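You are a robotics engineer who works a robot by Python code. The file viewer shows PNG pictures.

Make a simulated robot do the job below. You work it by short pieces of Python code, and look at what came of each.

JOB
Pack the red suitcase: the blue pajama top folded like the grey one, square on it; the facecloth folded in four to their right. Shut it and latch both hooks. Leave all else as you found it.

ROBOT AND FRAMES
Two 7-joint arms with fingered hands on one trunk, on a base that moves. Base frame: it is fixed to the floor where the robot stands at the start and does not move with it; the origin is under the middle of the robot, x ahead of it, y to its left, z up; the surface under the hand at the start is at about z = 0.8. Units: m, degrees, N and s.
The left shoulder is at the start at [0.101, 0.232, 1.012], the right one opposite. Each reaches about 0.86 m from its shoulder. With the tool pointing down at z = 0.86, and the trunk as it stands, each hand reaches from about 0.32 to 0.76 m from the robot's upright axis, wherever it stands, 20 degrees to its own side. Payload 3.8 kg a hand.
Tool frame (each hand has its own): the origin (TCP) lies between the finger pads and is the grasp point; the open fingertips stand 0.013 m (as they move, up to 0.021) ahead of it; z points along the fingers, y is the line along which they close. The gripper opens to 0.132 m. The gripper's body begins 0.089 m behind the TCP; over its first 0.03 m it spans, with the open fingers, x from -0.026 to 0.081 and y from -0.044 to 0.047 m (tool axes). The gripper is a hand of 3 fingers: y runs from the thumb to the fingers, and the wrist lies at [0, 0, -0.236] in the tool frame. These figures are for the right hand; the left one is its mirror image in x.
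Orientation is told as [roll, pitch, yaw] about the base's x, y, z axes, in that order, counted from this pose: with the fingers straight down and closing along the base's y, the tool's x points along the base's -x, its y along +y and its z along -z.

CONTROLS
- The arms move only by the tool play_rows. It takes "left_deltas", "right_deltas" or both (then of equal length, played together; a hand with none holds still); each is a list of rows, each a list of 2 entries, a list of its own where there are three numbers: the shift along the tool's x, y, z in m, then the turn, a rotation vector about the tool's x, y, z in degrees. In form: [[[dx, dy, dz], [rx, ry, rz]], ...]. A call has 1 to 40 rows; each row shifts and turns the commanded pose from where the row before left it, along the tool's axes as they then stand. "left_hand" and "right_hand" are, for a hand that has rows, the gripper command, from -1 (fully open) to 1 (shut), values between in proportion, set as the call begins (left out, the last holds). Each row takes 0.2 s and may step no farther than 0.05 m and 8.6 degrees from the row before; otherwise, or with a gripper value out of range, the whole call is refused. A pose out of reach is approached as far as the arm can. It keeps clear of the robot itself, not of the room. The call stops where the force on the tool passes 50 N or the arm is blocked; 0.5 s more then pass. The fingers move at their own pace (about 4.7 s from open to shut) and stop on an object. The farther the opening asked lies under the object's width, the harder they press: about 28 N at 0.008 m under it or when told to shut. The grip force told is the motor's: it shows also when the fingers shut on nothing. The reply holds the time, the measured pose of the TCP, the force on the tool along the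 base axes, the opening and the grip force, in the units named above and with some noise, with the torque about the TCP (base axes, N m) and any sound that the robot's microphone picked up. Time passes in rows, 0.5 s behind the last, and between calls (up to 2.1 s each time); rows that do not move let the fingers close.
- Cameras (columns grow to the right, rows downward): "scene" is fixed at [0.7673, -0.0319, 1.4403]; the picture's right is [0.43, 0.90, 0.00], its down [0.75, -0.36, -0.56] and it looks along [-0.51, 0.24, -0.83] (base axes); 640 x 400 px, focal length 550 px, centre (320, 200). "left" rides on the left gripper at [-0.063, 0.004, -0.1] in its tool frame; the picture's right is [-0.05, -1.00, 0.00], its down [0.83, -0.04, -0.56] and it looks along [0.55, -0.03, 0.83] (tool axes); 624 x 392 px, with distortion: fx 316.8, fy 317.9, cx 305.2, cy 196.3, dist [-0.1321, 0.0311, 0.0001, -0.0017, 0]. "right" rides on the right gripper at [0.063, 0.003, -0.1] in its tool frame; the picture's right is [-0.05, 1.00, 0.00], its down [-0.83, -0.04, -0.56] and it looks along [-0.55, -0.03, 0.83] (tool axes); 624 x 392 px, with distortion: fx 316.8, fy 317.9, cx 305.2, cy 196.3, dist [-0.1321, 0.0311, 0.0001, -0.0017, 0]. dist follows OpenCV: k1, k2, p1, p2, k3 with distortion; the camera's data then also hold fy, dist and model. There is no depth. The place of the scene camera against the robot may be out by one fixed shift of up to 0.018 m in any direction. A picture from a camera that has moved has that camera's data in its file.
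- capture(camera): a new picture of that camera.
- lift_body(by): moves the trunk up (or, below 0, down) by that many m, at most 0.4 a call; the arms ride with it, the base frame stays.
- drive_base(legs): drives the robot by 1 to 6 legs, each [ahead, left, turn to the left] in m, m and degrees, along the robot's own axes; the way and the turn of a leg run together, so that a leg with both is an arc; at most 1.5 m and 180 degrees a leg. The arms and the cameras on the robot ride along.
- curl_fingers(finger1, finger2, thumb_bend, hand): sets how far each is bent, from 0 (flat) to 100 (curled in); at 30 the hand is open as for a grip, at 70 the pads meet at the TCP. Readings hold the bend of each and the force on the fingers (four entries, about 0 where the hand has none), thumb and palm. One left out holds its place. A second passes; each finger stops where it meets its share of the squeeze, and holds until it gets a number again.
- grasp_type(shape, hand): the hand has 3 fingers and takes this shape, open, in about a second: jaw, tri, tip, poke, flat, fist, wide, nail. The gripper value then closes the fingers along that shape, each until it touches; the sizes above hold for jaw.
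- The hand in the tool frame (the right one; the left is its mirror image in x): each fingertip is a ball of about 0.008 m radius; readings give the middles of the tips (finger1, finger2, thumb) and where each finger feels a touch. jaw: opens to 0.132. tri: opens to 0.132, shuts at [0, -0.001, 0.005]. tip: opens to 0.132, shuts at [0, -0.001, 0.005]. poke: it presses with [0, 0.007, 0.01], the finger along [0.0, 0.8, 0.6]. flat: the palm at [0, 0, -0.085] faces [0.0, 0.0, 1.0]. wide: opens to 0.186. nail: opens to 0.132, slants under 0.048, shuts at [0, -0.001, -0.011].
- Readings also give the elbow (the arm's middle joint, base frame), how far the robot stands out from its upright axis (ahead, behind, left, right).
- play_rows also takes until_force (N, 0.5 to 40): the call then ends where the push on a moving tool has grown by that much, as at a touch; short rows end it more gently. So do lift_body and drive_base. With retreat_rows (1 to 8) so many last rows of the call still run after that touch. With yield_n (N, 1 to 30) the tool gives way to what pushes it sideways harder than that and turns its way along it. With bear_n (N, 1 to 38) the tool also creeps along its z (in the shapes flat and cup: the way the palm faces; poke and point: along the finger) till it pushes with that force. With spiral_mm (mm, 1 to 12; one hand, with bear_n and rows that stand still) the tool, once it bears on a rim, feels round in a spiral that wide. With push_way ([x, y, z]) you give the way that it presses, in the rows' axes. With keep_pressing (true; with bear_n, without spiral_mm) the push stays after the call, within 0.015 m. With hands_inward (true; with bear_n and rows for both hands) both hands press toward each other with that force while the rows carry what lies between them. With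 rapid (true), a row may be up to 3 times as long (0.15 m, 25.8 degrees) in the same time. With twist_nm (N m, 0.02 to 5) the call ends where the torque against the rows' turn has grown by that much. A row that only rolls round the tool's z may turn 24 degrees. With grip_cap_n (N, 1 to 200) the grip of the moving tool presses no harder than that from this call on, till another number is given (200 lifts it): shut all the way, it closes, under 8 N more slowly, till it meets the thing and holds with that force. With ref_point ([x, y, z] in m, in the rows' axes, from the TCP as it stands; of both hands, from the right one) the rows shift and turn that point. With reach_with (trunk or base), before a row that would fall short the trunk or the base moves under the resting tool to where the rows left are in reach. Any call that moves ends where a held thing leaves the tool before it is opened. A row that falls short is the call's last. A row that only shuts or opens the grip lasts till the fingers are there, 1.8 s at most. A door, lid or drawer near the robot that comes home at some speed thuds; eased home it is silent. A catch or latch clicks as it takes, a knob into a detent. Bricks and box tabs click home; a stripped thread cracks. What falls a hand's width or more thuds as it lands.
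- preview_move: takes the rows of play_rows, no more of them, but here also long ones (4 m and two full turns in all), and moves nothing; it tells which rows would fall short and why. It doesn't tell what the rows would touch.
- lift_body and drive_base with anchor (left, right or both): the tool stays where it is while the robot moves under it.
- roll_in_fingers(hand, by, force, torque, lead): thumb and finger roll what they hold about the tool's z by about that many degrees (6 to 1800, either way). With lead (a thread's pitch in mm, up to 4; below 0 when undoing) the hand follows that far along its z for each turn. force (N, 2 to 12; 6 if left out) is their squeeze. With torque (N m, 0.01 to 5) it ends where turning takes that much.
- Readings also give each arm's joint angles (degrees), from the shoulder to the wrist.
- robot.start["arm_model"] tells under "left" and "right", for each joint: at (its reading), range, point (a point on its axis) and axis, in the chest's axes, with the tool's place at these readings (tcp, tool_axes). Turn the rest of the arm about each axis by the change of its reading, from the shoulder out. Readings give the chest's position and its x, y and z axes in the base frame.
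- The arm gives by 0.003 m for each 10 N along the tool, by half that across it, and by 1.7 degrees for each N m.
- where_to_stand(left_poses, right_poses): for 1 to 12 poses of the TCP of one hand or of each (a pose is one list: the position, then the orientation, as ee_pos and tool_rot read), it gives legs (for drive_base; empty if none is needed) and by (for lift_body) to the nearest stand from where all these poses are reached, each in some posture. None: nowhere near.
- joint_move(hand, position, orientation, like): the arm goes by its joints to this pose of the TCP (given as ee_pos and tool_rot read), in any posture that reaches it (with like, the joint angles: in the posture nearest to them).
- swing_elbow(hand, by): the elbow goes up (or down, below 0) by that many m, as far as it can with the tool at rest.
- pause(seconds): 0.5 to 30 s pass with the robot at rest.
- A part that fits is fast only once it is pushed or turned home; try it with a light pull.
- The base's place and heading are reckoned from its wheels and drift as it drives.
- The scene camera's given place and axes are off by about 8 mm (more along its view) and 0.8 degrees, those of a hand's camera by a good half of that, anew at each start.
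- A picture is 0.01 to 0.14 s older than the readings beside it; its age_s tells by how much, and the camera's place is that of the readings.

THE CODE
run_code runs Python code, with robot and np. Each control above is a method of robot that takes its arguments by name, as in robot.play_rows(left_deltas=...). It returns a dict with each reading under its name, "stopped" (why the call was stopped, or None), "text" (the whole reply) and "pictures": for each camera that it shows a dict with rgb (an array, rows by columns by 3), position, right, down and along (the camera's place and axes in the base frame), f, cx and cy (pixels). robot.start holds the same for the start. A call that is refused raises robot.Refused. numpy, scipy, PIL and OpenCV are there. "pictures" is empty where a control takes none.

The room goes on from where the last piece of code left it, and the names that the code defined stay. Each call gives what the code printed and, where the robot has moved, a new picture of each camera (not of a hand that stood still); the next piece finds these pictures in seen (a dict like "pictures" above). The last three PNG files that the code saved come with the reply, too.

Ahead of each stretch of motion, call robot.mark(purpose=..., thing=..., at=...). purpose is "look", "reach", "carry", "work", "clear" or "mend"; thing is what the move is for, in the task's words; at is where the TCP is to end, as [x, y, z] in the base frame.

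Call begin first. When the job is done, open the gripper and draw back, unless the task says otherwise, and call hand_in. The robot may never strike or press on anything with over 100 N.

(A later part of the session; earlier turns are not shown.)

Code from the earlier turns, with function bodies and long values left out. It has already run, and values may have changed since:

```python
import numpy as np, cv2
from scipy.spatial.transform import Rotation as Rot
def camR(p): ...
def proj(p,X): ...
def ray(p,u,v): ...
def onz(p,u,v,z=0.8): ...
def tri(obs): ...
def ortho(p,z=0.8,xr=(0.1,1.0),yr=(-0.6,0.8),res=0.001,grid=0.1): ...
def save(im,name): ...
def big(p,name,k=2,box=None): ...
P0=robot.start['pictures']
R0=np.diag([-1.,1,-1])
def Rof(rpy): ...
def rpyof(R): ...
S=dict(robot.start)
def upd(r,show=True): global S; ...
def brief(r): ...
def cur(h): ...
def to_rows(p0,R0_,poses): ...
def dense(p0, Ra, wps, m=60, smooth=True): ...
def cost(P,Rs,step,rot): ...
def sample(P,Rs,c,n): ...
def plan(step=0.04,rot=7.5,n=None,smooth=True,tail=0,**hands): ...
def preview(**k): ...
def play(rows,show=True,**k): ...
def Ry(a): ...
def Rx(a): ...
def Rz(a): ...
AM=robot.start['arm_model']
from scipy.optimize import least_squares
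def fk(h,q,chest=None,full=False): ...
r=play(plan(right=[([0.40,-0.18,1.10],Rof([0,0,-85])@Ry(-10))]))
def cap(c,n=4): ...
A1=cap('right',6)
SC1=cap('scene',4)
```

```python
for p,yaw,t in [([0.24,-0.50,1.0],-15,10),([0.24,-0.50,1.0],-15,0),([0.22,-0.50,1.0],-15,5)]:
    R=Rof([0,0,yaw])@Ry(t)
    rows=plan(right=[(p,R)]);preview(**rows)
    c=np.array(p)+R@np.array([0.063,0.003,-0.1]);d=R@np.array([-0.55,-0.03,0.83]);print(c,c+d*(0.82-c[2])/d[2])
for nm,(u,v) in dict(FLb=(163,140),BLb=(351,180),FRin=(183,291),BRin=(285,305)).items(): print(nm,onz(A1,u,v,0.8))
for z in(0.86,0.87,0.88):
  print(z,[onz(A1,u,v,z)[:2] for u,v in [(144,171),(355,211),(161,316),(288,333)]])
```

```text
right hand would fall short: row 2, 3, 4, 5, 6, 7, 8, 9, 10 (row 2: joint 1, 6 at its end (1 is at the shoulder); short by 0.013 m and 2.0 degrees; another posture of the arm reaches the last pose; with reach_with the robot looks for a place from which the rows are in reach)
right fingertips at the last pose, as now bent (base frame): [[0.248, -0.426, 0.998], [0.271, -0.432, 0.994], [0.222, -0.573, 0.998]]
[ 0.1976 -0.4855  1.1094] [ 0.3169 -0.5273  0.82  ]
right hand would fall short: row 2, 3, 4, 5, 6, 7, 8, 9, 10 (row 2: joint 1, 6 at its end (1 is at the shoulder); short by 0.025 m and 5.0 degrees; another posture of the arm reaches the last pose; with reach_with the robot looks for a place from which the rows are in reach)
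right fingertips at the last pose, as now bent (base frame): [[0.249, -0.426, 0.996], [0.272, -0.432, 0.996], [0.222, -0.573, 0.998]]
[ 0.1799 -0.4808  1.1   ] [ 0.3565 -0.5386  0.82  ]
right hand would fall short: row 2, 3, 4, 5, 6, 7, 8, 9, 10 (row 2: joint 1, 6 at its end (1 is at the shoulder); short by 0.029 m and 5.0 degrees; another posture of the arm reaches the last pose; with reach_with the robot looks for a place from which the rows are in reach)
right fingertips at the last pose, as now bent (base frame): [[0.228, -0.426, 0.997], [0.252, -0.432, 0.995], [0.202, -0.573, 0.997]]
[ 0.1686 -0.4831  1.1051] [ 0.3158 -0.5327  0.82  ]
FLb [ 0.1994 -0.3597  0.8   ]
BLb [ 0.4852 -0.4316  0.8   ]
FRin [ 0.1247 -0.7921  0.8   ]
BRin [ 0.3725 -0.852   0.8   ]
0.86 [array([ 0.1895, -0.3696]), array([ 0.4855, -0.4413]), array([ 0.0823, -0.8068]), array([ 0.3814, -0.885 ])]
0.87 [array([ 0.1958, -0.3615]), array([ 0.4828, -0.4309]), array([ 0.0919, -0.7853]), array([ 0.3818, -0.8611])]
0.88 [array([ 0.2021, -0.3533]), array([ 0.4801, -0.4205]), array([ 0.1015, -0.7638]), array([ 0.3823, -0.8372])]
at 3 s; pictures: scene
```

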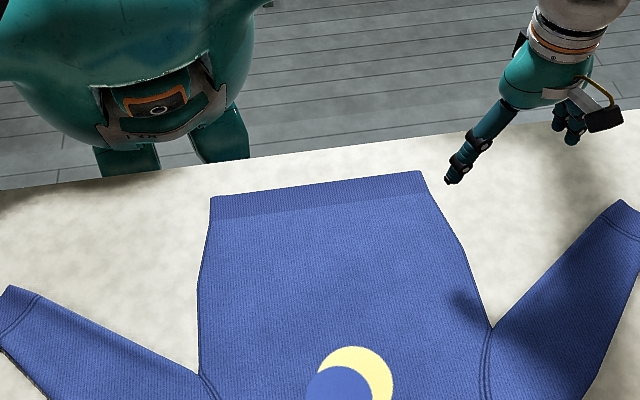

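```python
def ik(h,p,R,q0,chest=None,w=1e-4):
    lo,hi=np.array(AM[h]['range']).T
    q0=np.clip(np.array(q0,float),lo+0.5,hi-0.5)
    def f(q):
        P,T=fk(h,q,chest)
        return np.r_[(P-p)*10,Rot.from_matrix(T@R.T).as_rotvec(),w*(q-q0)]
    s=least_squares(f,q0,bounds=(lo,hi),max_nfev=60)
    e=f(s.x);return s.x,np.linalg.norm(e[:3])/10,np.degrees(np.linalg.norm(e[3:6]))
rng=np.random.default_rng(0)
def allik(h,p,R,n=20,chest=None):
    lo,hi=np.array(AM[h]['range']).T;out=[]
    for i in range(n):
        q,e,a=ik(h,np.array(p),R,rng.uniform(lo,hi),chest)
        if e<0.002 and a<1: out.append((q.round(0),fk(h,q,chest,True)[2][3].round(3)))
    return out
for q,e in allik('right',[0.24,-0.5,1.0],Rof([0,0,-15])@Ry(5)): print(q,e)
print(robot.where_to_stand(right_poses=[[0.24,-0.5,1.0]+list(rpyof(Rof([0,0,-15])@Ry(5)))])['text'])
```

```text
[102. 147. -53. 113. -53. 109. 108.] [-0.025 -0.493  1.146]
[-66.  79. 123. 111. -59. 115. 117.] [-0.014 -0.534  1.117]
[-66.  79. 123. 111. -59. 115. 117.] [-0.014 -0.534  1.117]
[131.  36.  65. 114.  57. 115. -28.] [ 0.41  -0.294  1.087]
[ -66.   79.  123.  111.  121. -115.  -63.] [-0.014 -0.534  1.117]
[102. 147. -53. 113. -53. 109. 108.] [-0.025 -0.493  1.146]
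[102. 147. -53. 113. -53. 109. 108.] [-0.025 -0.493  1.146]
[-66.  79. 123. 111. -59. 115. 117.] [-0.014 -0.534  1.117]
[131.  36.  65. 114.  57. 115. -28.] [ 0.41  -0.294  1.087]
[-66.  79. 123. 111. -59. 115. 117.] [-0.014 -0.534  1.117]
[112. 143. -56. 113. -56. 115. 113.] [-0.015 -0.513  1.117]
[131.  36.  65. 114.  57. 115. -28.] [ 0.41  -0.294  1.087]
legs: []
by: 0.0
at 3 s; pictures: scene
```

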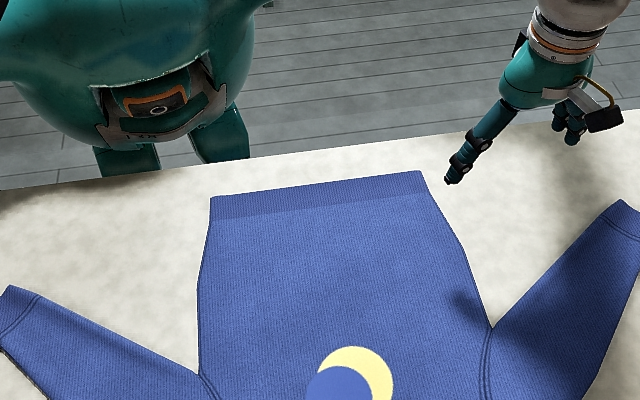

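```python
robot.mark(purpose='look',thing='grey pajama top in the red suitcase',at=[0.24,-0.5,1.0])
r=upd(robot.lift_body(by=0.12,anchor='both'))
print(r['chest position'],r['chest axes'],r['trunk travel left (down, up)'],r['stands out'])
for p,yaw,t in [([0.24,-0.50,1.0],-15,10),([0.24,-0.50,1.0],-15,0),([0.26,-0.48,1.0],-30,5)]:
    R=Rof([0,0,yaw])@Ry(t)
    rows=plan(right=[(p,R)]);preview(**rows)
```

```text
t 5.4 stopped: None
  left [0.4954, 0.3234, 0.9474] [-0.1, -0.3, -0.2] F [-0.2, 0.3, -0.1] w 0.1319 g 0.1 q [127.5, 84.8, -107.2, 102.6, -71.7, 76.7, -51.8]
  right [0.4005, -0.1802, 1.0994] [-0.1, -10.0, -85.1] F [0.0, 0.0, 0.0] w 0.1319 g 0.2 q [150.0, 70.4, -98.6, 113.2, 122.4, -95.9, 63.1]
[0.0276, -0.0, 1.1179] [[0.93, 0.0, -0.3676], [0.0, 1.0, 0.0], [0.3676, 0.0, 0.93]] [-0.416, 0.066] [0.58, 0.28, 0.56, 0.48]
every row is in reach
right fingertips at the last pose, as now bent (base frame): [[0.247, -0.425, 0.998], [0.27, -0.431, 0.993], [0.22, -0.572, 0.996]]
every row is in reach
right fingertips at the last pose, as now bent (base frame): [[0.247, -0.425, 0.996], [0.271, -0.431, 0.996], [0.221, -0.572, 0.996]]
every row is in reach
right fingertips at the last pose, as now bent (base frame): [[0.286, -0.41, 0.996], [0.307, -0.421, 0.994], [0.222, -0.545, 0.996]]
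at 5 s; pictures: scene
```

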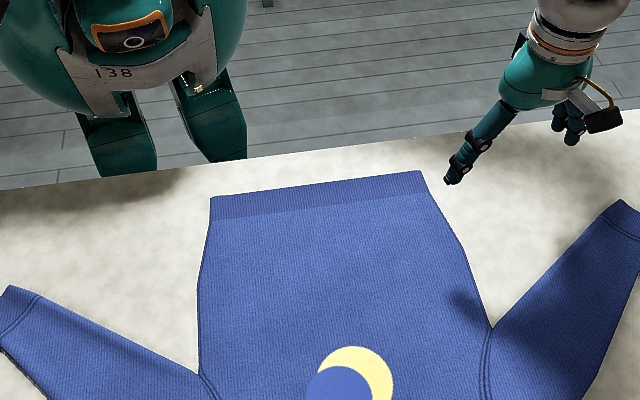

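```python
R=Rof([0,0,-15])@Ry(5)
r=play(plan(right=[([0.23,-0.49,0.99],R)]))
A2=cap('right',6)
big(A2,'a.png',2.2)
save(ortho(A2,z=0.825,xr=(0.1,0.55),yr=(-0.9,-0.3),res=0.0005,grid=0.05),'o.png')
```

```text
t 7.8 stopped: None
  left [0.4958, 0.3236, 0.948] [-0.1, -0.3, -0.2] F [0.2, -0.2, 0.2] w 0.1319 g 0.0 q [127.7, 84.9, -107.1, 102.7, -71.7, 76.8, -51.8]
  right [0.2297, -0.49, 0.9899] [0.2, 5.1, -14.8] F [0.1, -0.3, 0.1] w 0.1319 g 0.0 q [124.0, 140.6, -93.4, 127.1, 107.3, -101.9, -62.3]
   right joints allow a turn about the tool's z of: [240.0, -110.0]
at 8 s; pictures: scene, right, a.png, o.png
```

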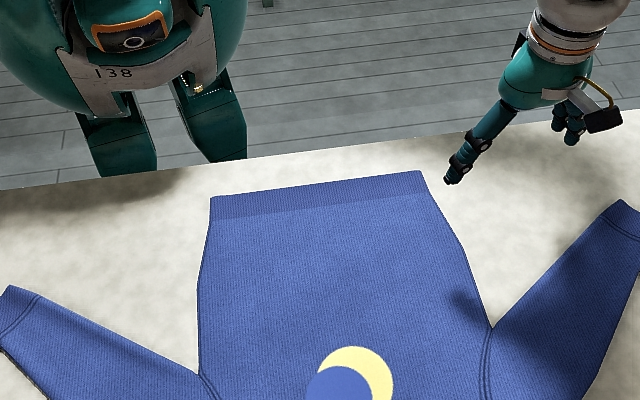

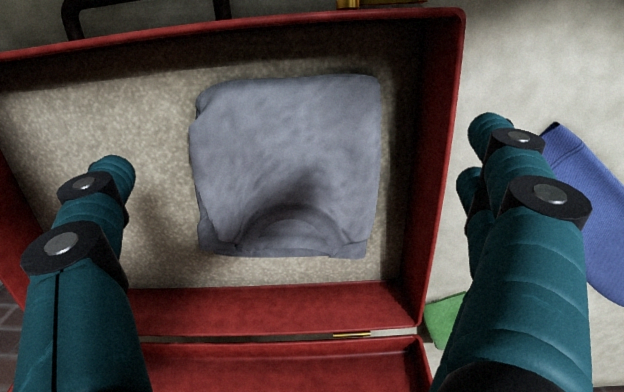

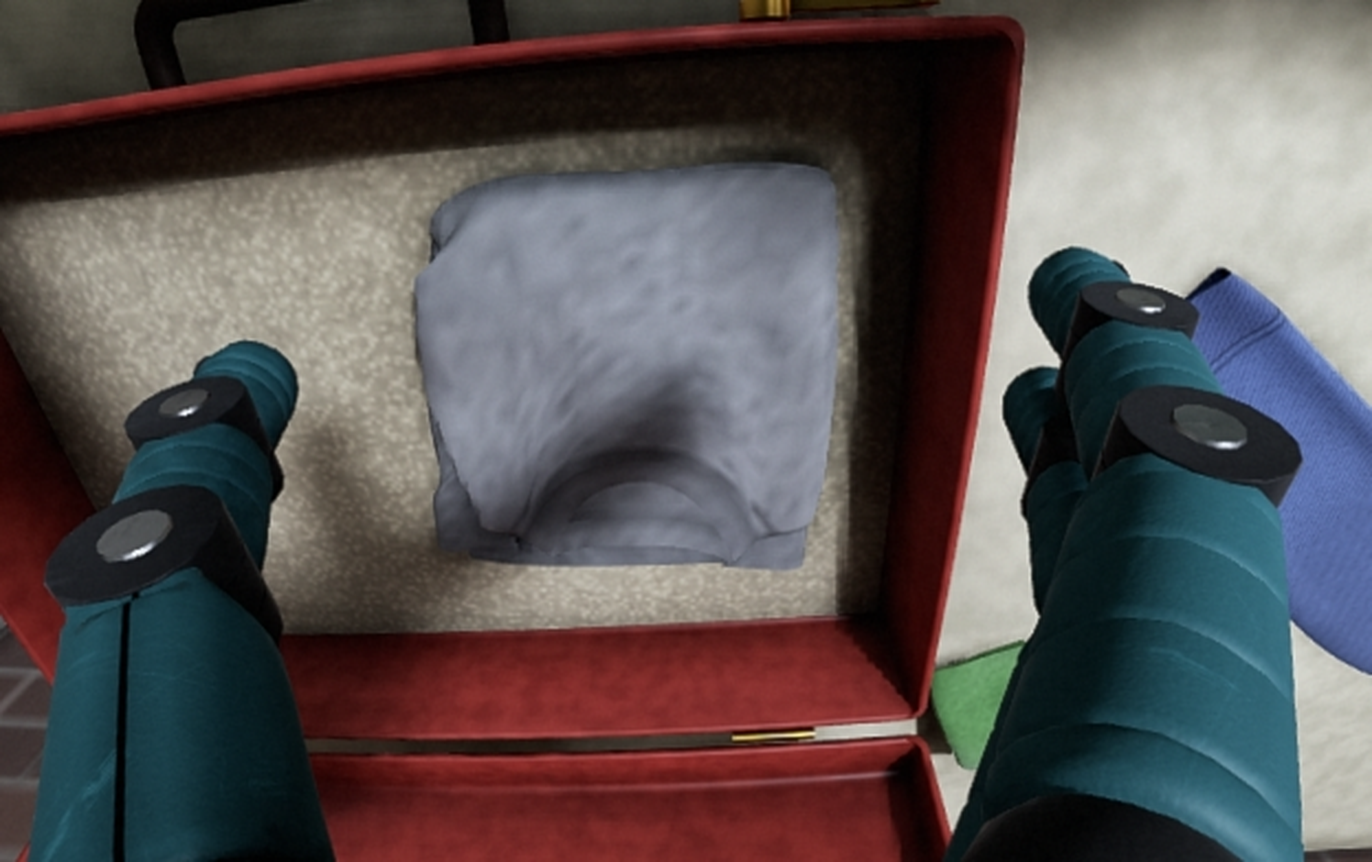

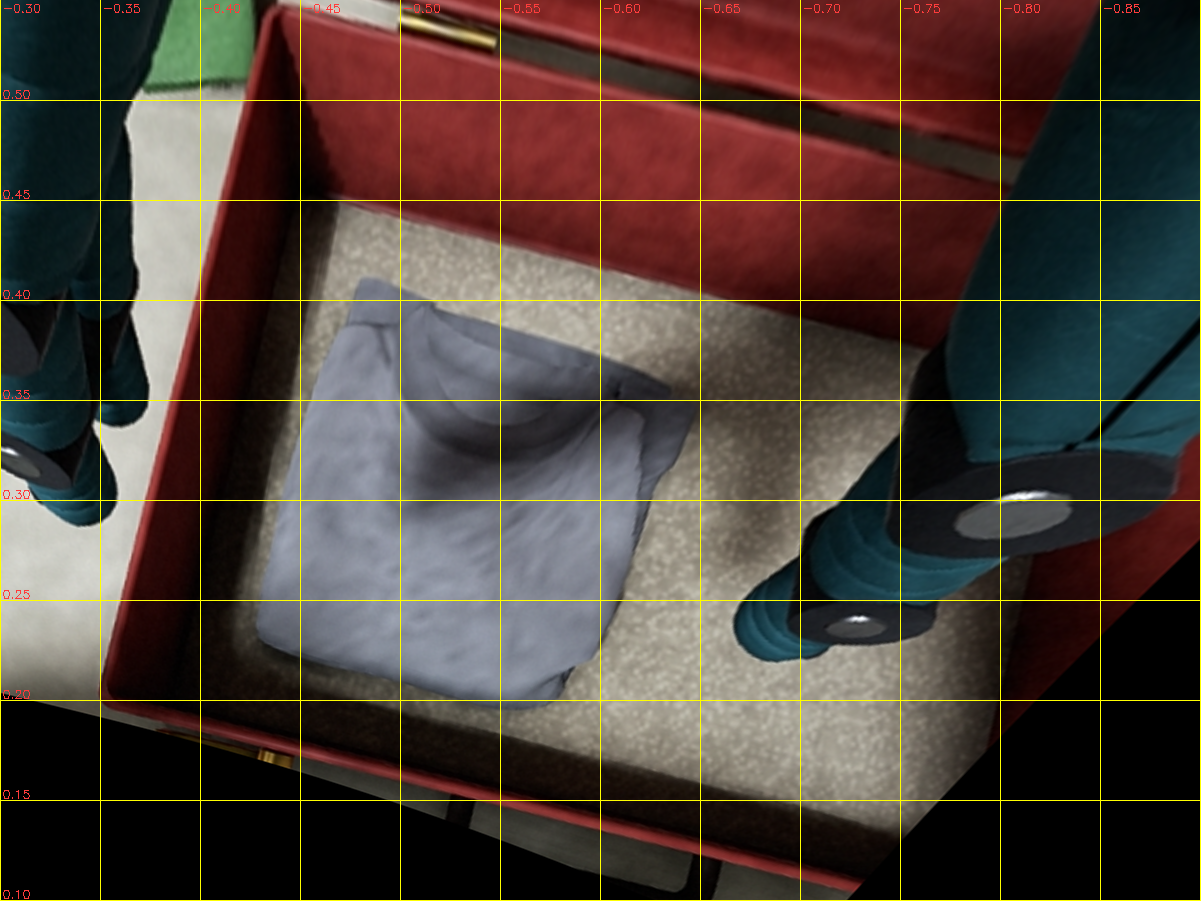

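```python
A2=cap('right',12)
im=A2['rgb'][60:275,175:400].astype(float).mean(2)
im=np.clip((im-40)/(170-40),0,1)*255
big(im.astype(np.uint8),'a.png',5)
A1c=A1['rgb'][170:270,175:320].astype(float).mean(2)
big((np.clip((A1c-20)/(150-20),0,1)*255).astype(np.uint8),'b.png',8)
big(P0['right'],'c.png',7,(320,230,470,350))
print('FL rim',tri([(A1,144,171),(A2,465,9)]))
print('BL rim',tri([(A1,355,211),(A2,422,325)]))
print('neck R',tri([(A1,287,246),(A2,235,246)]))
print('hem R',tri([(A1,277,260),(A2,199,250)]))
print('cuff',tri([(A1,241,62),(A2,557,122)]), tri([(A1,241,62),(P0['right'],66,44)]),tri([(A2,557,122),(P0['right'],66,44)]))
```

```text
FL rim (array([ 0.1944, -0.3662,  0.865 ]), [0.0018718499169099636, 0.0018718499169100157])
BL rim (array([ 0.4855, -0.4364,  0.8681]), [0.0029681024524219144, 0.002968102452421604])
neck R (array([ 0.3801, -0.629 ,  0.7833]), [0.0010325456630818197, 0.0010325456630820137])
hem R (array([ 0.3605, -0.6633,  0.7977]), [0.004115346894175819, 0.0041153468941757445])
cuff (array([ 0.328 , -0.2472,  0.7966]), [0.0024429945307275804, 0.0024429945307276177]) (array([ 0.3245, -0.2449,  0.8051]), [0.0034889088614974743, 0.003488908861497421]) (array([ 0.3247, -0.2517,  0.8013]), [0.002882575531231613, 0.00288257553123146])
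at 8 s; pictures: a.png, b.png, c.png
```

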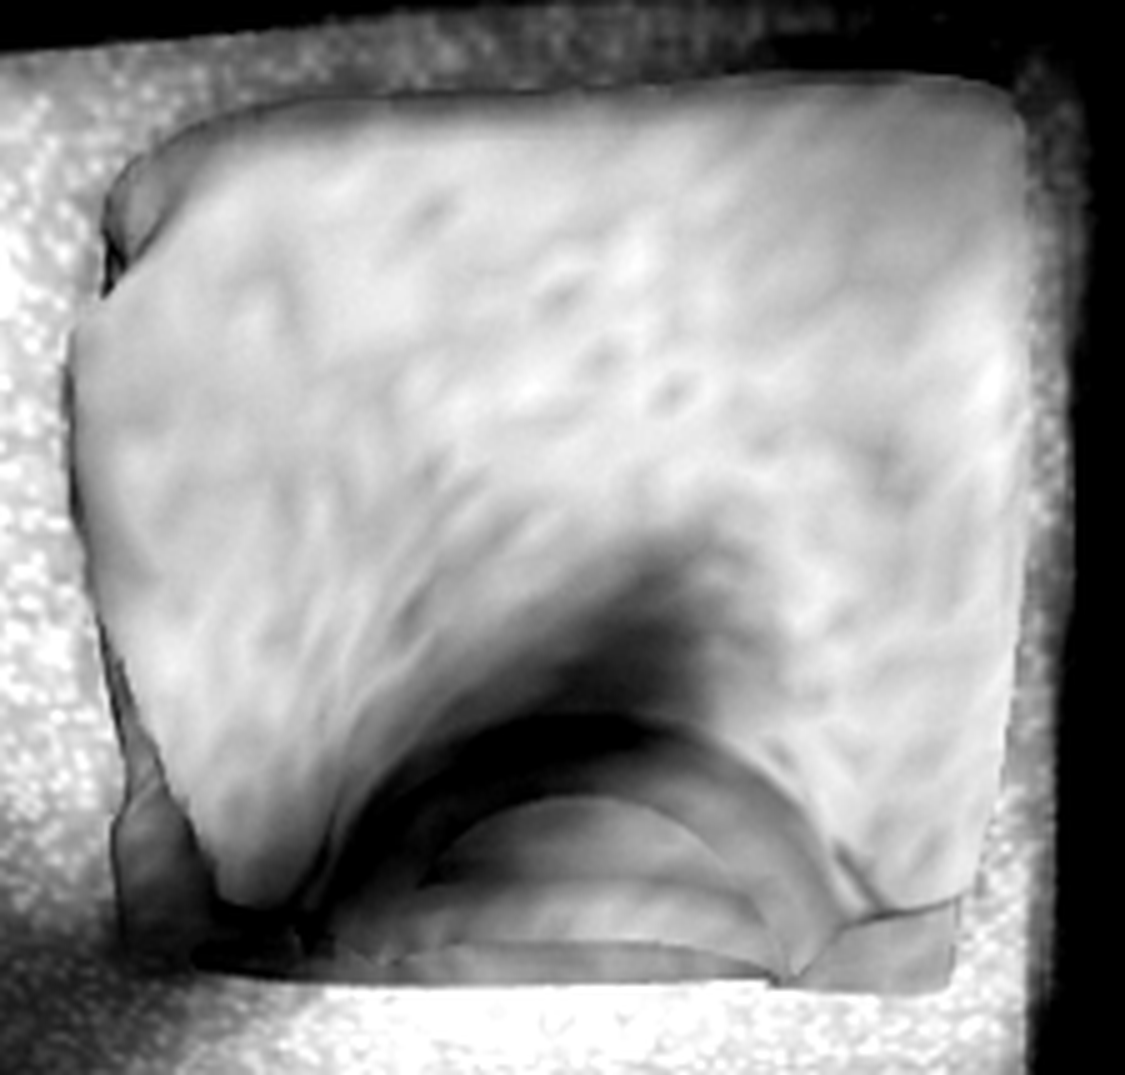

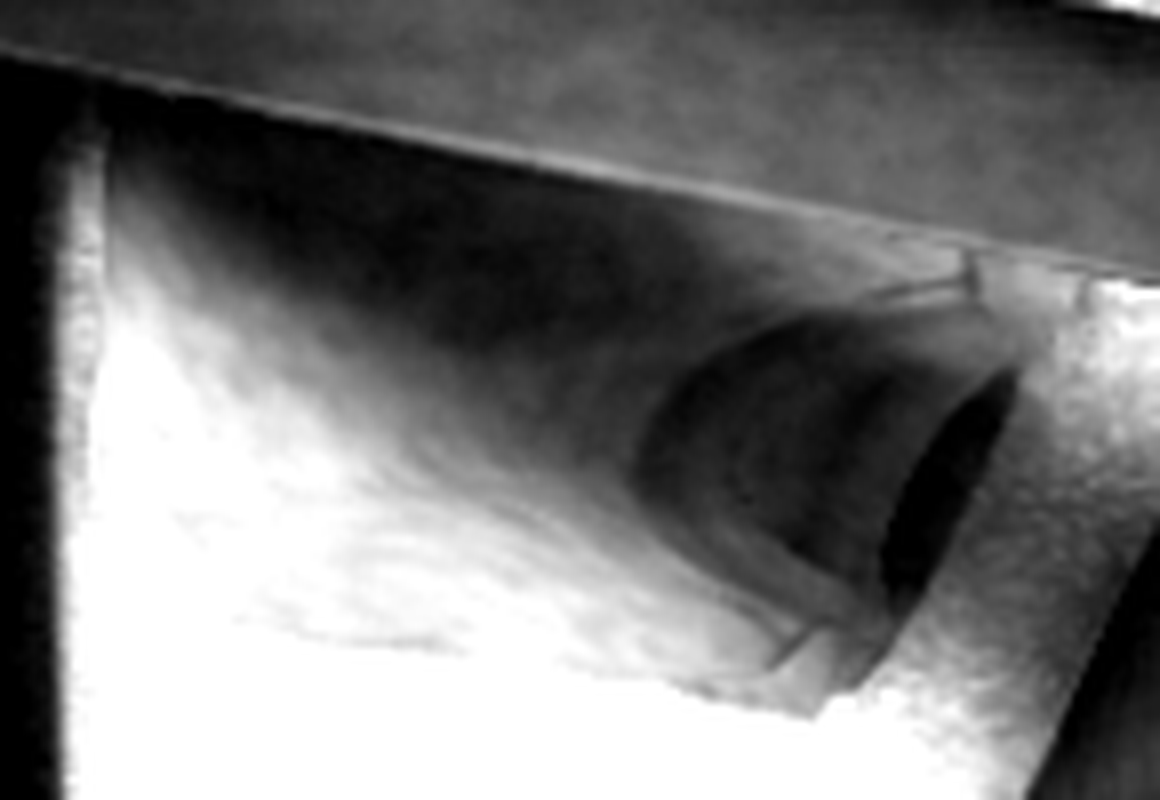

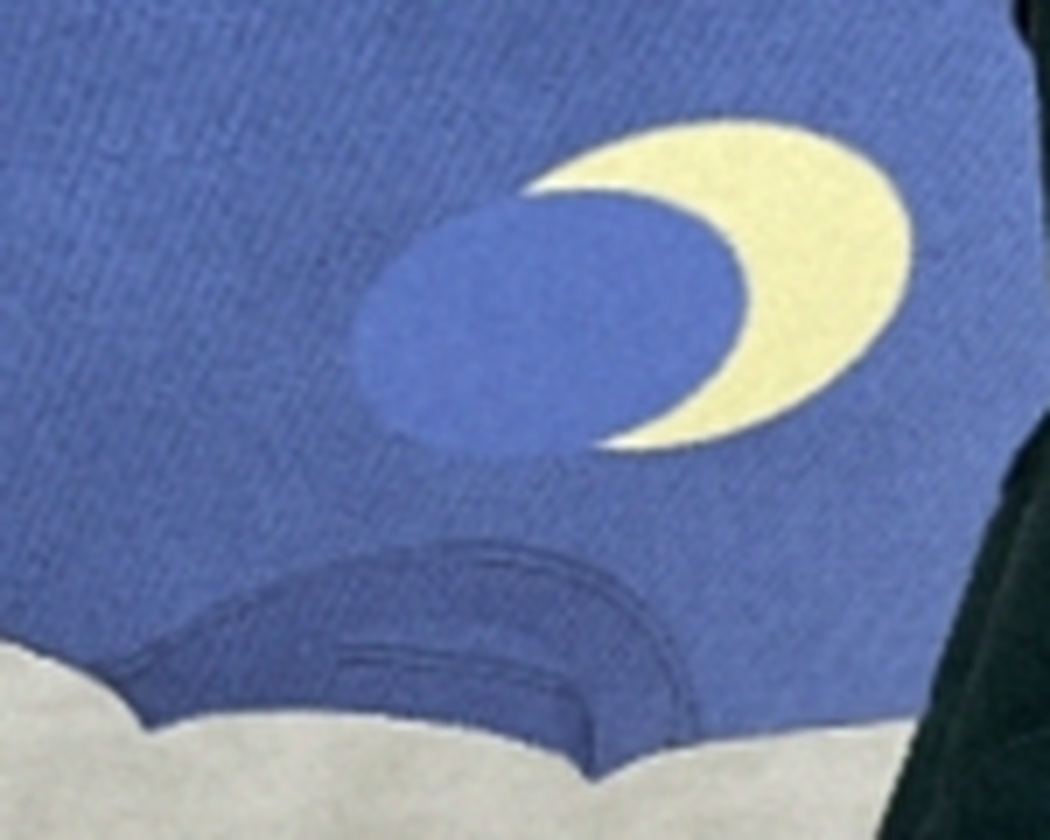

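```python
# table edge from scene + hand cams
for p,pts in [(SC1,[(0,190),(300,153),(500,129),(639,110)]),(P0['left'],[(0,160),(200,215),(365,259),(600,310)]),(A1,[(114,0),(119,140),(135,287)])]:
    X=np.array([onz(p,*q) for q in pts]);k=np.polyfit(X[:,1],X[:,0],1);print(np.degrees(np.arctan(k[0])),k[1])
TH=-15.7
RT=Rz(TH)
def W(a,b,z): return RT@np.array([a,b,z],float)
def T(p): return RT.T@np.array(p,float)
def RW(yaw=0,pitch=0,roll=0):
    # yaw in table frame; pitch>0 points fingers away from robot; roll>0 points fingers to the left
    return RT@Ry(-pitch)@Rx(roll)@Rz(yaw)@R0
def orthoT(p,z=0.8,ar=(0.2,0.9),br=(-0.3,0.75),res=0.001,grid=0.05):
    q=dict(p)
    for k in('position','right','down','along'): q[k]=T(p[k])
    im=ortho(q,z,ar,br,res,grid=None)
    if grid:
        ov=im.copy()
        for x in np.arange(np.ceil(ar[0]/grid)*grid,ar[1],grid):
            r=int(round((ar[1]-x)/res));cv2.line(ov,(0,r),(im.shape[1],r),(255,255,0),1)
        for y in np.arange(np.ceil(br[0]/grid)*grid,br[1],grid):
            c=int(round((br[1]-y)/res));cv2.line(ov,(c,0),(c,im.shape[0]),(255,255,0),1)
        im=cv2.addWeighted(im,0.7,ov,0.3,0)
        for x in np.arange(np.ceil(ar[0]/grid)*grid,ar[1],grid):
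            r=int(round((ar[1]-x)/res));cv2.putText(im,f'{x:.2f}',(2,r-2),0,0.42,(255,40,40),1)
        for y in np.arange(np.ceil(br[0]/grid)*grid,br[1],grid):
            c=int(round((br[1]-y)/res));cv2.putText(im,f'{y:.2f}',(c+2,12),0,0.42,(255,40,40),1)
    return im
def oT(p,u,v,z=0.8): return T(onz(p,u,v,z))
print('scene',{k:oT(SC1,*v)[:2] for k,v in dict(hemR=(211,197),hemL=(420,170),pitR=(199,374),pitL=(492,328),cuffRin=(10,285),cuffLin=(621,199)).items()})
print('right',{k:oT(P0['right'],*v)[:2] for k,v in dict(pitR=(291,224),cuffRin=(66,44),cuffRout=(35,82),shR=(287,307),neckR=(341,333),neckL=(405,341)).items()})
print('left',{k:oT(P0['left'],*v)[:2] for k,v in dict(hemL=(335,200),cuffLin=(63,14)).items()})
save(orthoT(SC1),'a.png');save(orthoT(P0['right']),'b.png')
# chest front
c0=(np.array(robot.start['chest position']),np.array(robot.start['chest axes']).T);c1=(np.array(S['chest position']),np.array(S['chest axes']).T)
def inchest(p,c):
    q=dict(p);q['position']=c[1].T@(p['position']-c[0])
    for k in('right','down','along'): q[k]=c[1].T@p[k]
    return q
for a,b in [((158,110),(133,42)),((140,136),(113,73))]:
    X,e=tri([(inchest(SC1,c0),*a),(inchest(SC1,c1),*b)]);print(X,e,c0[0]+c0[1]@X,c1[0]+c1[1]@X)
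```

```text
16.29527257180719 0.23924437029011797
15.547752344121438 0.24900876602102417
16.589796561440867 0.23895471719076586
scene {'hemR': array([0.2898, 0.0989]), 'hemL': array([0.2931, 0.4026]), 'pitR': array([0.537 , 0.0706]), 'pitL': array([0.5409, 0.4242]), 'cuffRin': array([ 0.3831, -0.1613]), 'cuffLin': array([0.3903, 0.6678])}
right {'pitR': array([0.5244, 0.0679]), 'cuffRin': array([ 0.3781, -0.1548]), 'cuffRout': array([ 0.4164, -0.1904]), 'shR': array([0.6687, 0.0901]), 'neckR': array([0.7145, 0.1811]), 'neckL': array([0.719 , 0.2885])}
left {'hemL': array([0.2978, 0.3845]), 'cuffLin': array([0.3888, 0.6331])}
[ 0.1587 -0.0056 -0.1153] [0.0009202439323022058, 0.0009202439323021973] [ 0.1267 -0.0057  0.8151] [ 0.1329 -0.0055  0.9519]
[ 0.185  -0.0447 -0.1302] [0.0005574357325924561, 0.0005574357325924427] [ 0.1407 -0.0448  0.7883] [ 0.1519 -0.0446  0.9284]
at 8 s; pictures: a.png, b.png
```

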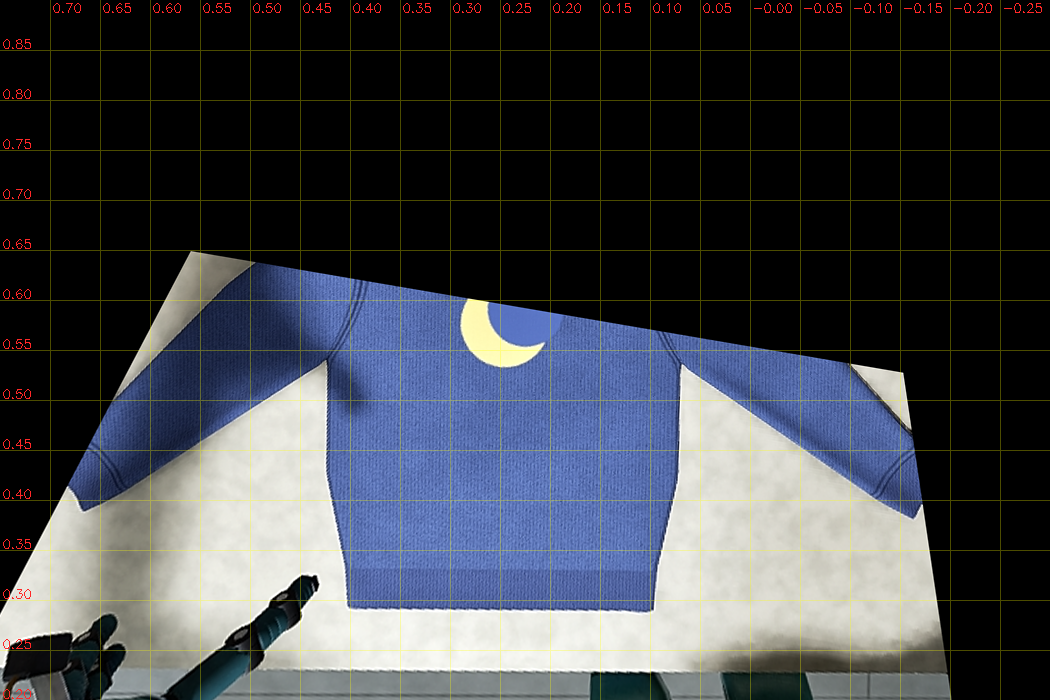

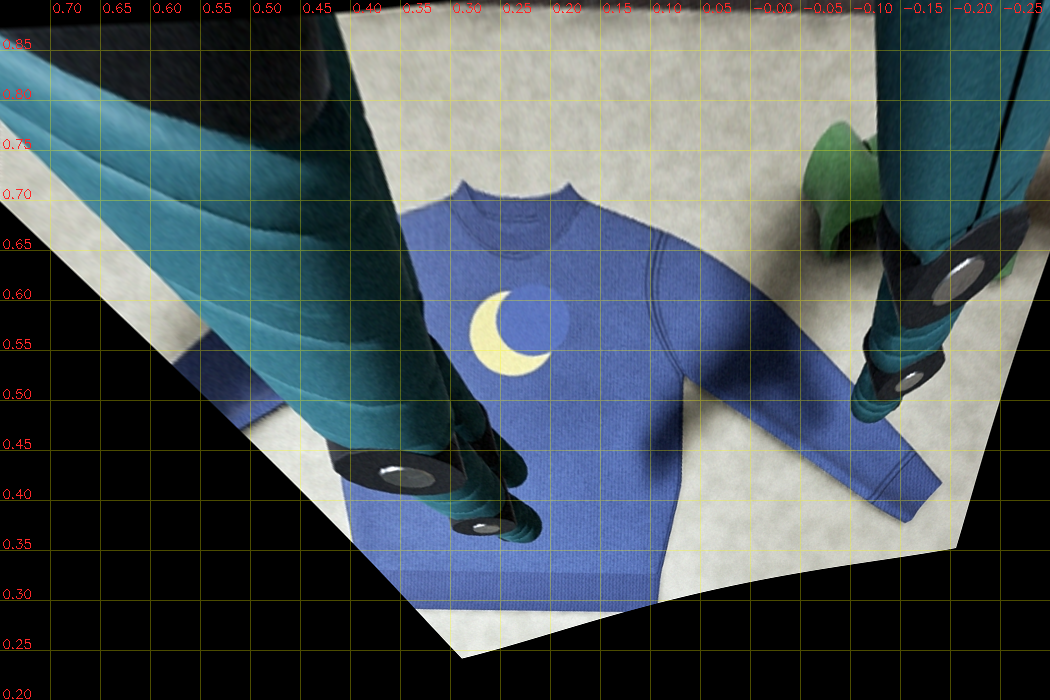

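```python
def leg_to(a,b,head=TH):
    x,y,h=S['robot x, y, heading'];d=Rz(-h)@(W(a,b,0)-np.array([x,y,0]));phi=head-h
    s=np.sinc(np.radians(phi)/2/np.pi);v=Rz(-phi/2)@d/s
    return [float(v[0]),float(v[1]),float(phi)]
def st():
    x,y,h=S['robot x, y, heading'];print('base',T([x,y,0])[:2],h-TH,'chest',T(S['chest position']))
    for h in('left','right'):
        p,R=cur(h);print(h,T(p),Rot.from_matrix(RT.T@R@R0).as_euler('xyz',degrees=True).round(1),'F',T(S[h+'_contact_force']).round(1),'w',S[h+'_width'])
lg=leg_to(0.025,0.237);print(lg)
robot.mark(purpose='reach',thing='blue pajama top',at=W(0.654,0.102,0.82).tolist())
r=upd(robot.drive_base(legs=[lg]));st()
```

```text
[0.05535081845611651, 0.23090792149965364, -15.7]
t 10.5 stopped: None
  left [0.6518, 0.4027, 0.9484] [-0.1, -0.3, -15.9] F [0.0, -0.1, -0.3] w 0.1319 g 0.1 q [127.7, 84.9, -107.1, 102.7, -71.7, 76.8, -51.8]
  right [0.1757, -0.3085, 0.9896] [0.0, 5.1, -30.5] F [0.1, 0.0, 0.0] w 0.1319 g 0.1 q [124.1, 140.6, -93.4, 127.2, 107.1, -101.9, -62.1]
base [0.0246 0.2403] 0.0 chest [0.0505 0.2405 1.1176]
left [0.5185 0.5641 0.9484] [-0.1 -0.3 -0.2] F [ 0.  -0.1 -0.3] w 0.1319
right [ 0.2526 -0.2494  0.9896] [  0.    5.1 -14.8] F [0.1 0.  0. ] w 0.1319
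at 10 s; pictures: scene, right, left
```

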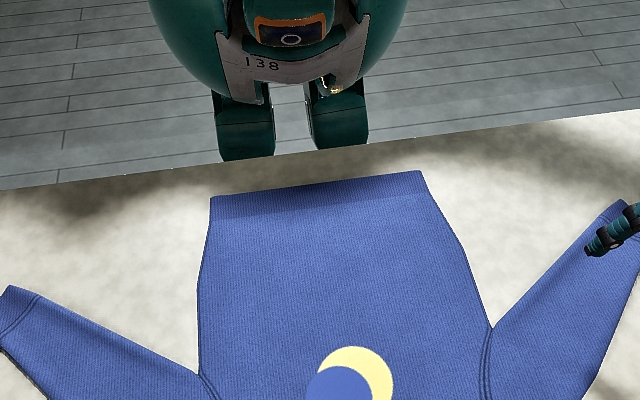

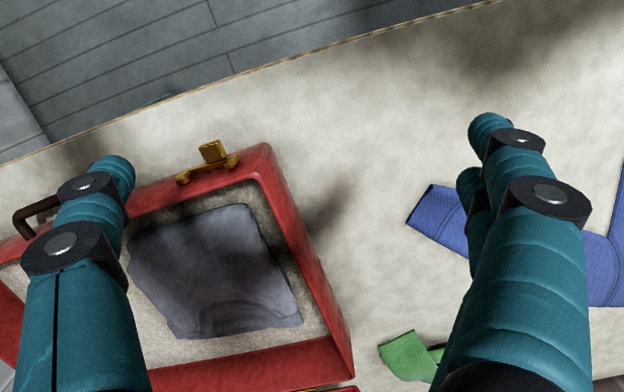

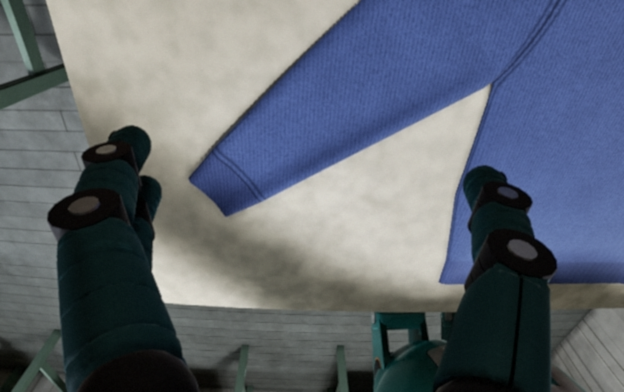

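```python
A3=cap('right',8);B3=cap('left',4)
big(A3,'a.png',9,(160,125,290,205))
big(A3,'b.png',5,(110,170,330,360))
BC=0.237
print('left',{k:oT(B3,*v)[:2] for k,v in dict(hemL=(439,282),pitL=(492,84),cuffLin=(227,216),cuffLout=(189,179)).items()})
print('right',{k:oT(A3,*v)[:2] for k,v in dict(cuffRin=(432,184),cuffRout=(406,222)).items()})
for yawL,yawR in [(90-15,90+15),(-90-15,-90+15)]:
    wl=[(W(0.655,BC+0.135,0.90),RW(yawL)),(W(0.655,BC+0.135,0.82),RW(yawL))]
    wr=[(W(0.45,-0.1,0.97),RW(yawR/2-7)),(W(0.655,BC-0.135,0.90),RW(yawR)),(W(0.655,BC-0.135,0.82),RW(yawR))]
    rows=plan(left=wl,right=wr);print(len(rows['left_deltas']));preview(**rows)
    for h,w in(('left',wl),('right',wr)): print(ik(h,*w[-1],S[h+'_joint angles']))
```

```text
left {'hemL': array([0.3019, 0.3927]), 'pitL': array([0.5314, 0.413 ]), 'cuffLin': array([0.3897, 0.6345]), 'cuffLout': array([0.4305, 0.6664])}
right {'cuffRin': array([ 0.382 , -0.1501]), 'cuffRout': array([ 0.421 , -0.1847])}
18
every row is in reach
left fingertips at the last pose, as now bent (base frame): [[0.674, 0.23, 0.815], [0.662, 0.209, 0.815], [0.796, 0.143, 0.816]]
right fingertips at the last pose, as now bent (base frame): [[0.584, -0.089, 0.815], [0.585, -0.065, 0.815], [0.734, -0.079, 0.816]]
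(array([ 115.4711,   37.3924, -109.6474,   57.251 ,  -63.1383,   67.2835,   21.9963]), np.float64(2.2472248481802636e-06), np.float64(0.00337995425765988))
(array([ 106.2702,   39.9056,  -89.1689,   58.0555,   99.2082,  -76.578 , -155.1087]), np.float64(7.546627911664531e-06), np.float64(0.010048696937913734))
16
every row is in reach
left fingertips at the last pose, as now bent (base frame): [[0.789, 0.133, 0.815], [0.801, 0.154, 0.815], [0.667, 0.22, 0.816]]
right fingertips at the last pose, as now bent (base frame): [[0.733, -0.067, 0.816], [0.733, -0.091, 0.816], [0.584, -0.077, 0.817]]
(array([ 110.1366,   38.6732,  -97.4275,   57.3216,  -73.8445,   72.7613, -155.7076]), np.float64(5.757192463780598e-06), np.float64(0.008898624483604223))
(array([109.1126,  39.7859, -95.4708,  58.0012, 104.3764, -73.6289,  24.2022]), np.float64(3.7047374170098014e-06), np.float64(0.004879746928828719))
at 10 s; pictures: scene, a.png, b.png
```

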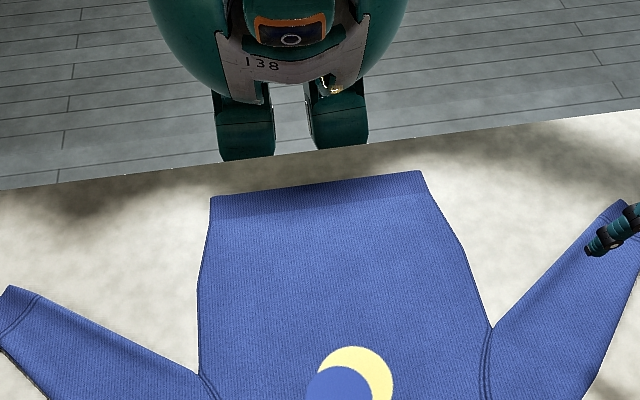

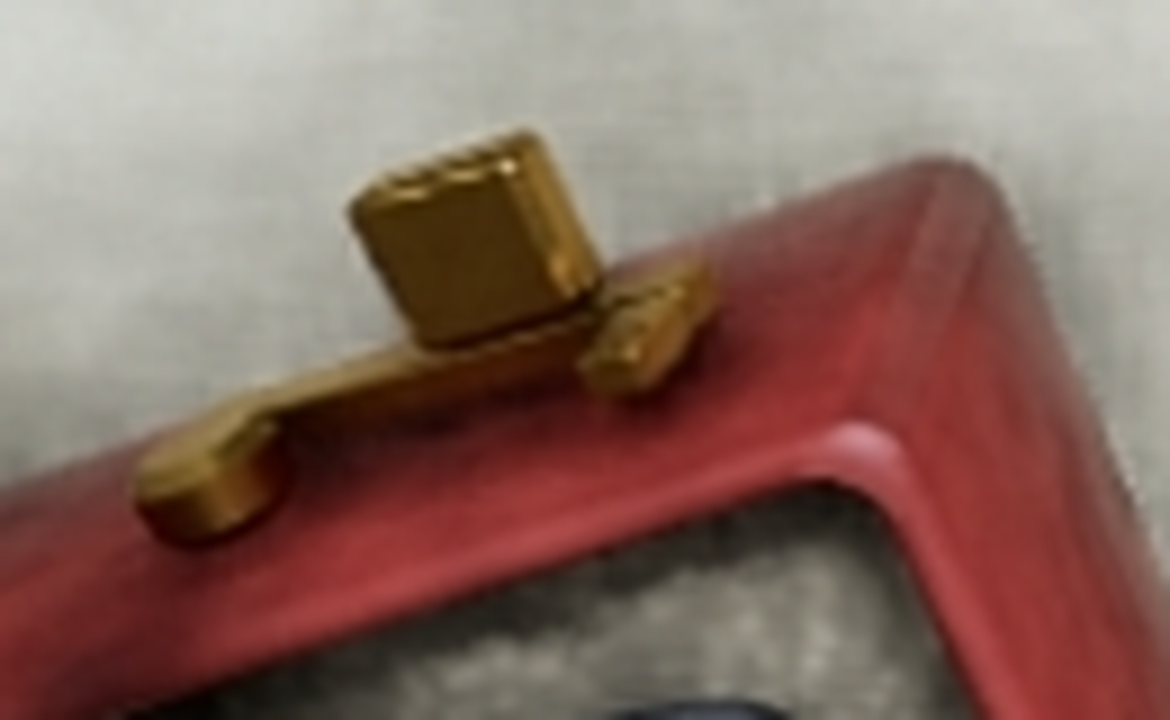

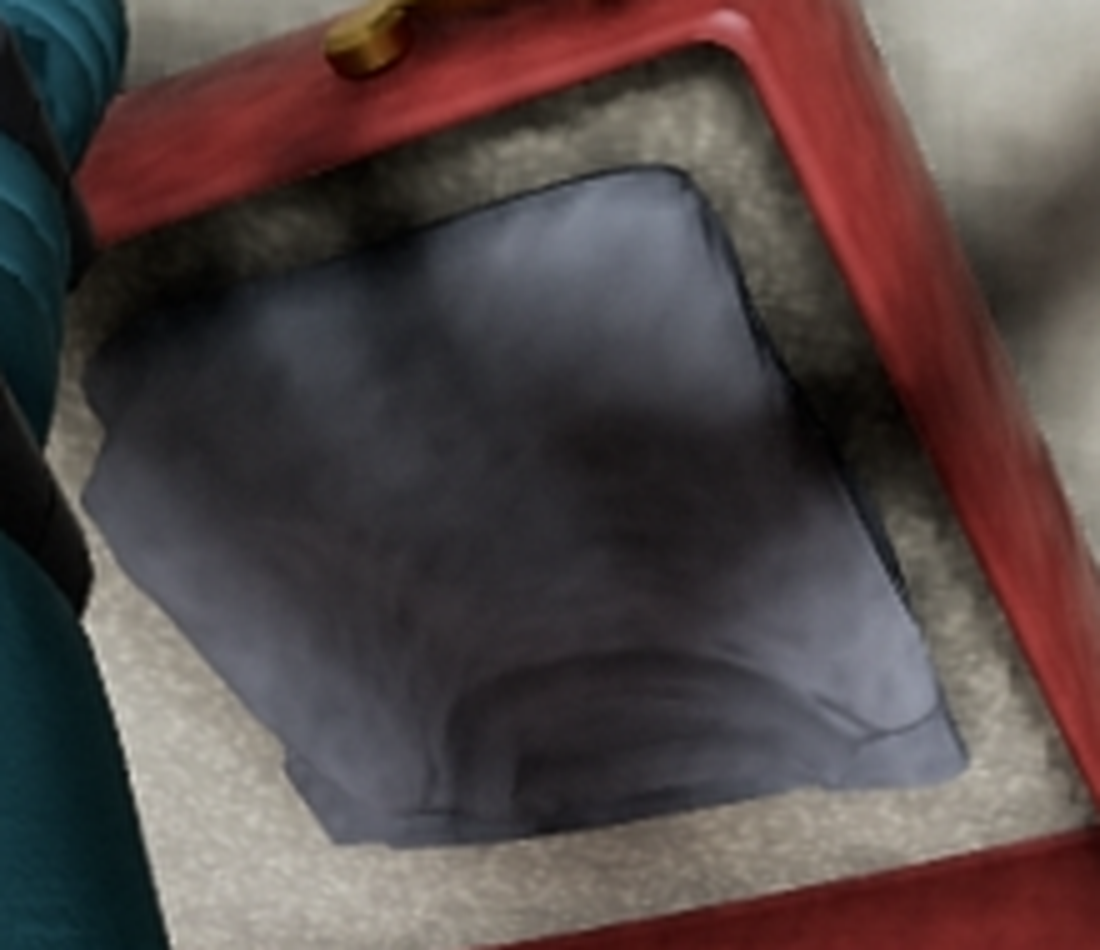

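```python
def G(w): return float(np.clip(1-w/0.066,-1,1))
BC=0.240
wl=[(W(0.655,BC+0.135,0.875),RW(105))]
wr=[(W(0.45,-0.08,0.97),RW(-60)),(W(0.655,BC-0.135,0.875),RW(-105))]
rows=plan(left=wl,right=wr,smooth=40)
robot.mark(purpose='reach',thing='blue pajama top, both shoulders',at=W(0.655,BC-0.135,0.82).tolist())
r=play(rows,left_hand=G(0.032),right_hand=G(0.032));st()
print(r['left_fingertips'],r['right_fingertips'],r['left_bend'])
A4=cap('right',3);B4=cap('left',3)
save(orthoT(A4,ar=(0.5,0.8),br=(-0.1,0.25),res=0.0004,grid=0.02),'a.png');save(orthoT(B4,ar=(0.5,0.8),br=(0.12,0.47),res=0.0004,grid=0.02),'b.png')
```

```text
t 14.2 stopped: None
  left [0.7317, 0.1848, 0.8753] [-0.2, 0.1, 89.2] F [0.0, -0.3, -0.3] w 0.031 g 0.2 q [121.8, 40.2, -111.6, 60.1, -59.6, 70.3, 51.7]
  right [0.6593, -0.0754, 0.8752] [-0.1, 0.1, -120.8] F [0.1, -0.1, -0.1] w 0.032 g 0.1 q [113.1, 41.8, -92.6, 59.4, 105.1, -79.2, 54.8]
   left joints allow a turn about the tool's z of: [220.0, -130.0] | right joints allow a turn about the tool's z of: [120.0, -220.0]
base [0.0245 0.2406] 0.0 chest [0.0503 0.2414 1.1177]
left [0.6544 0.3759 0.8753] [ -0.2   0.1 104.9] F [ 0.1 -0.3 -0.3] w 0.031
right [0.6551 0.1058 0.8752] [  -0.1    0.1 -105.1] F [ 0.1 -0.1 -0.1] w 0.032
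[[-0.0127, 0.0242, 0.005], [0.0122, 0.0237, 0.0054], [-0.0002, -0.0251, 0.0044]] [[0.0117, 0.0236, 0.0052], [-0.0121, 0.0239, 0.005], [0.0007, -0.0253, 0.0042]] [60.0, 60.0, 61.0]
at 14 s; pictures: scene, right, left, a.png, b.png
```

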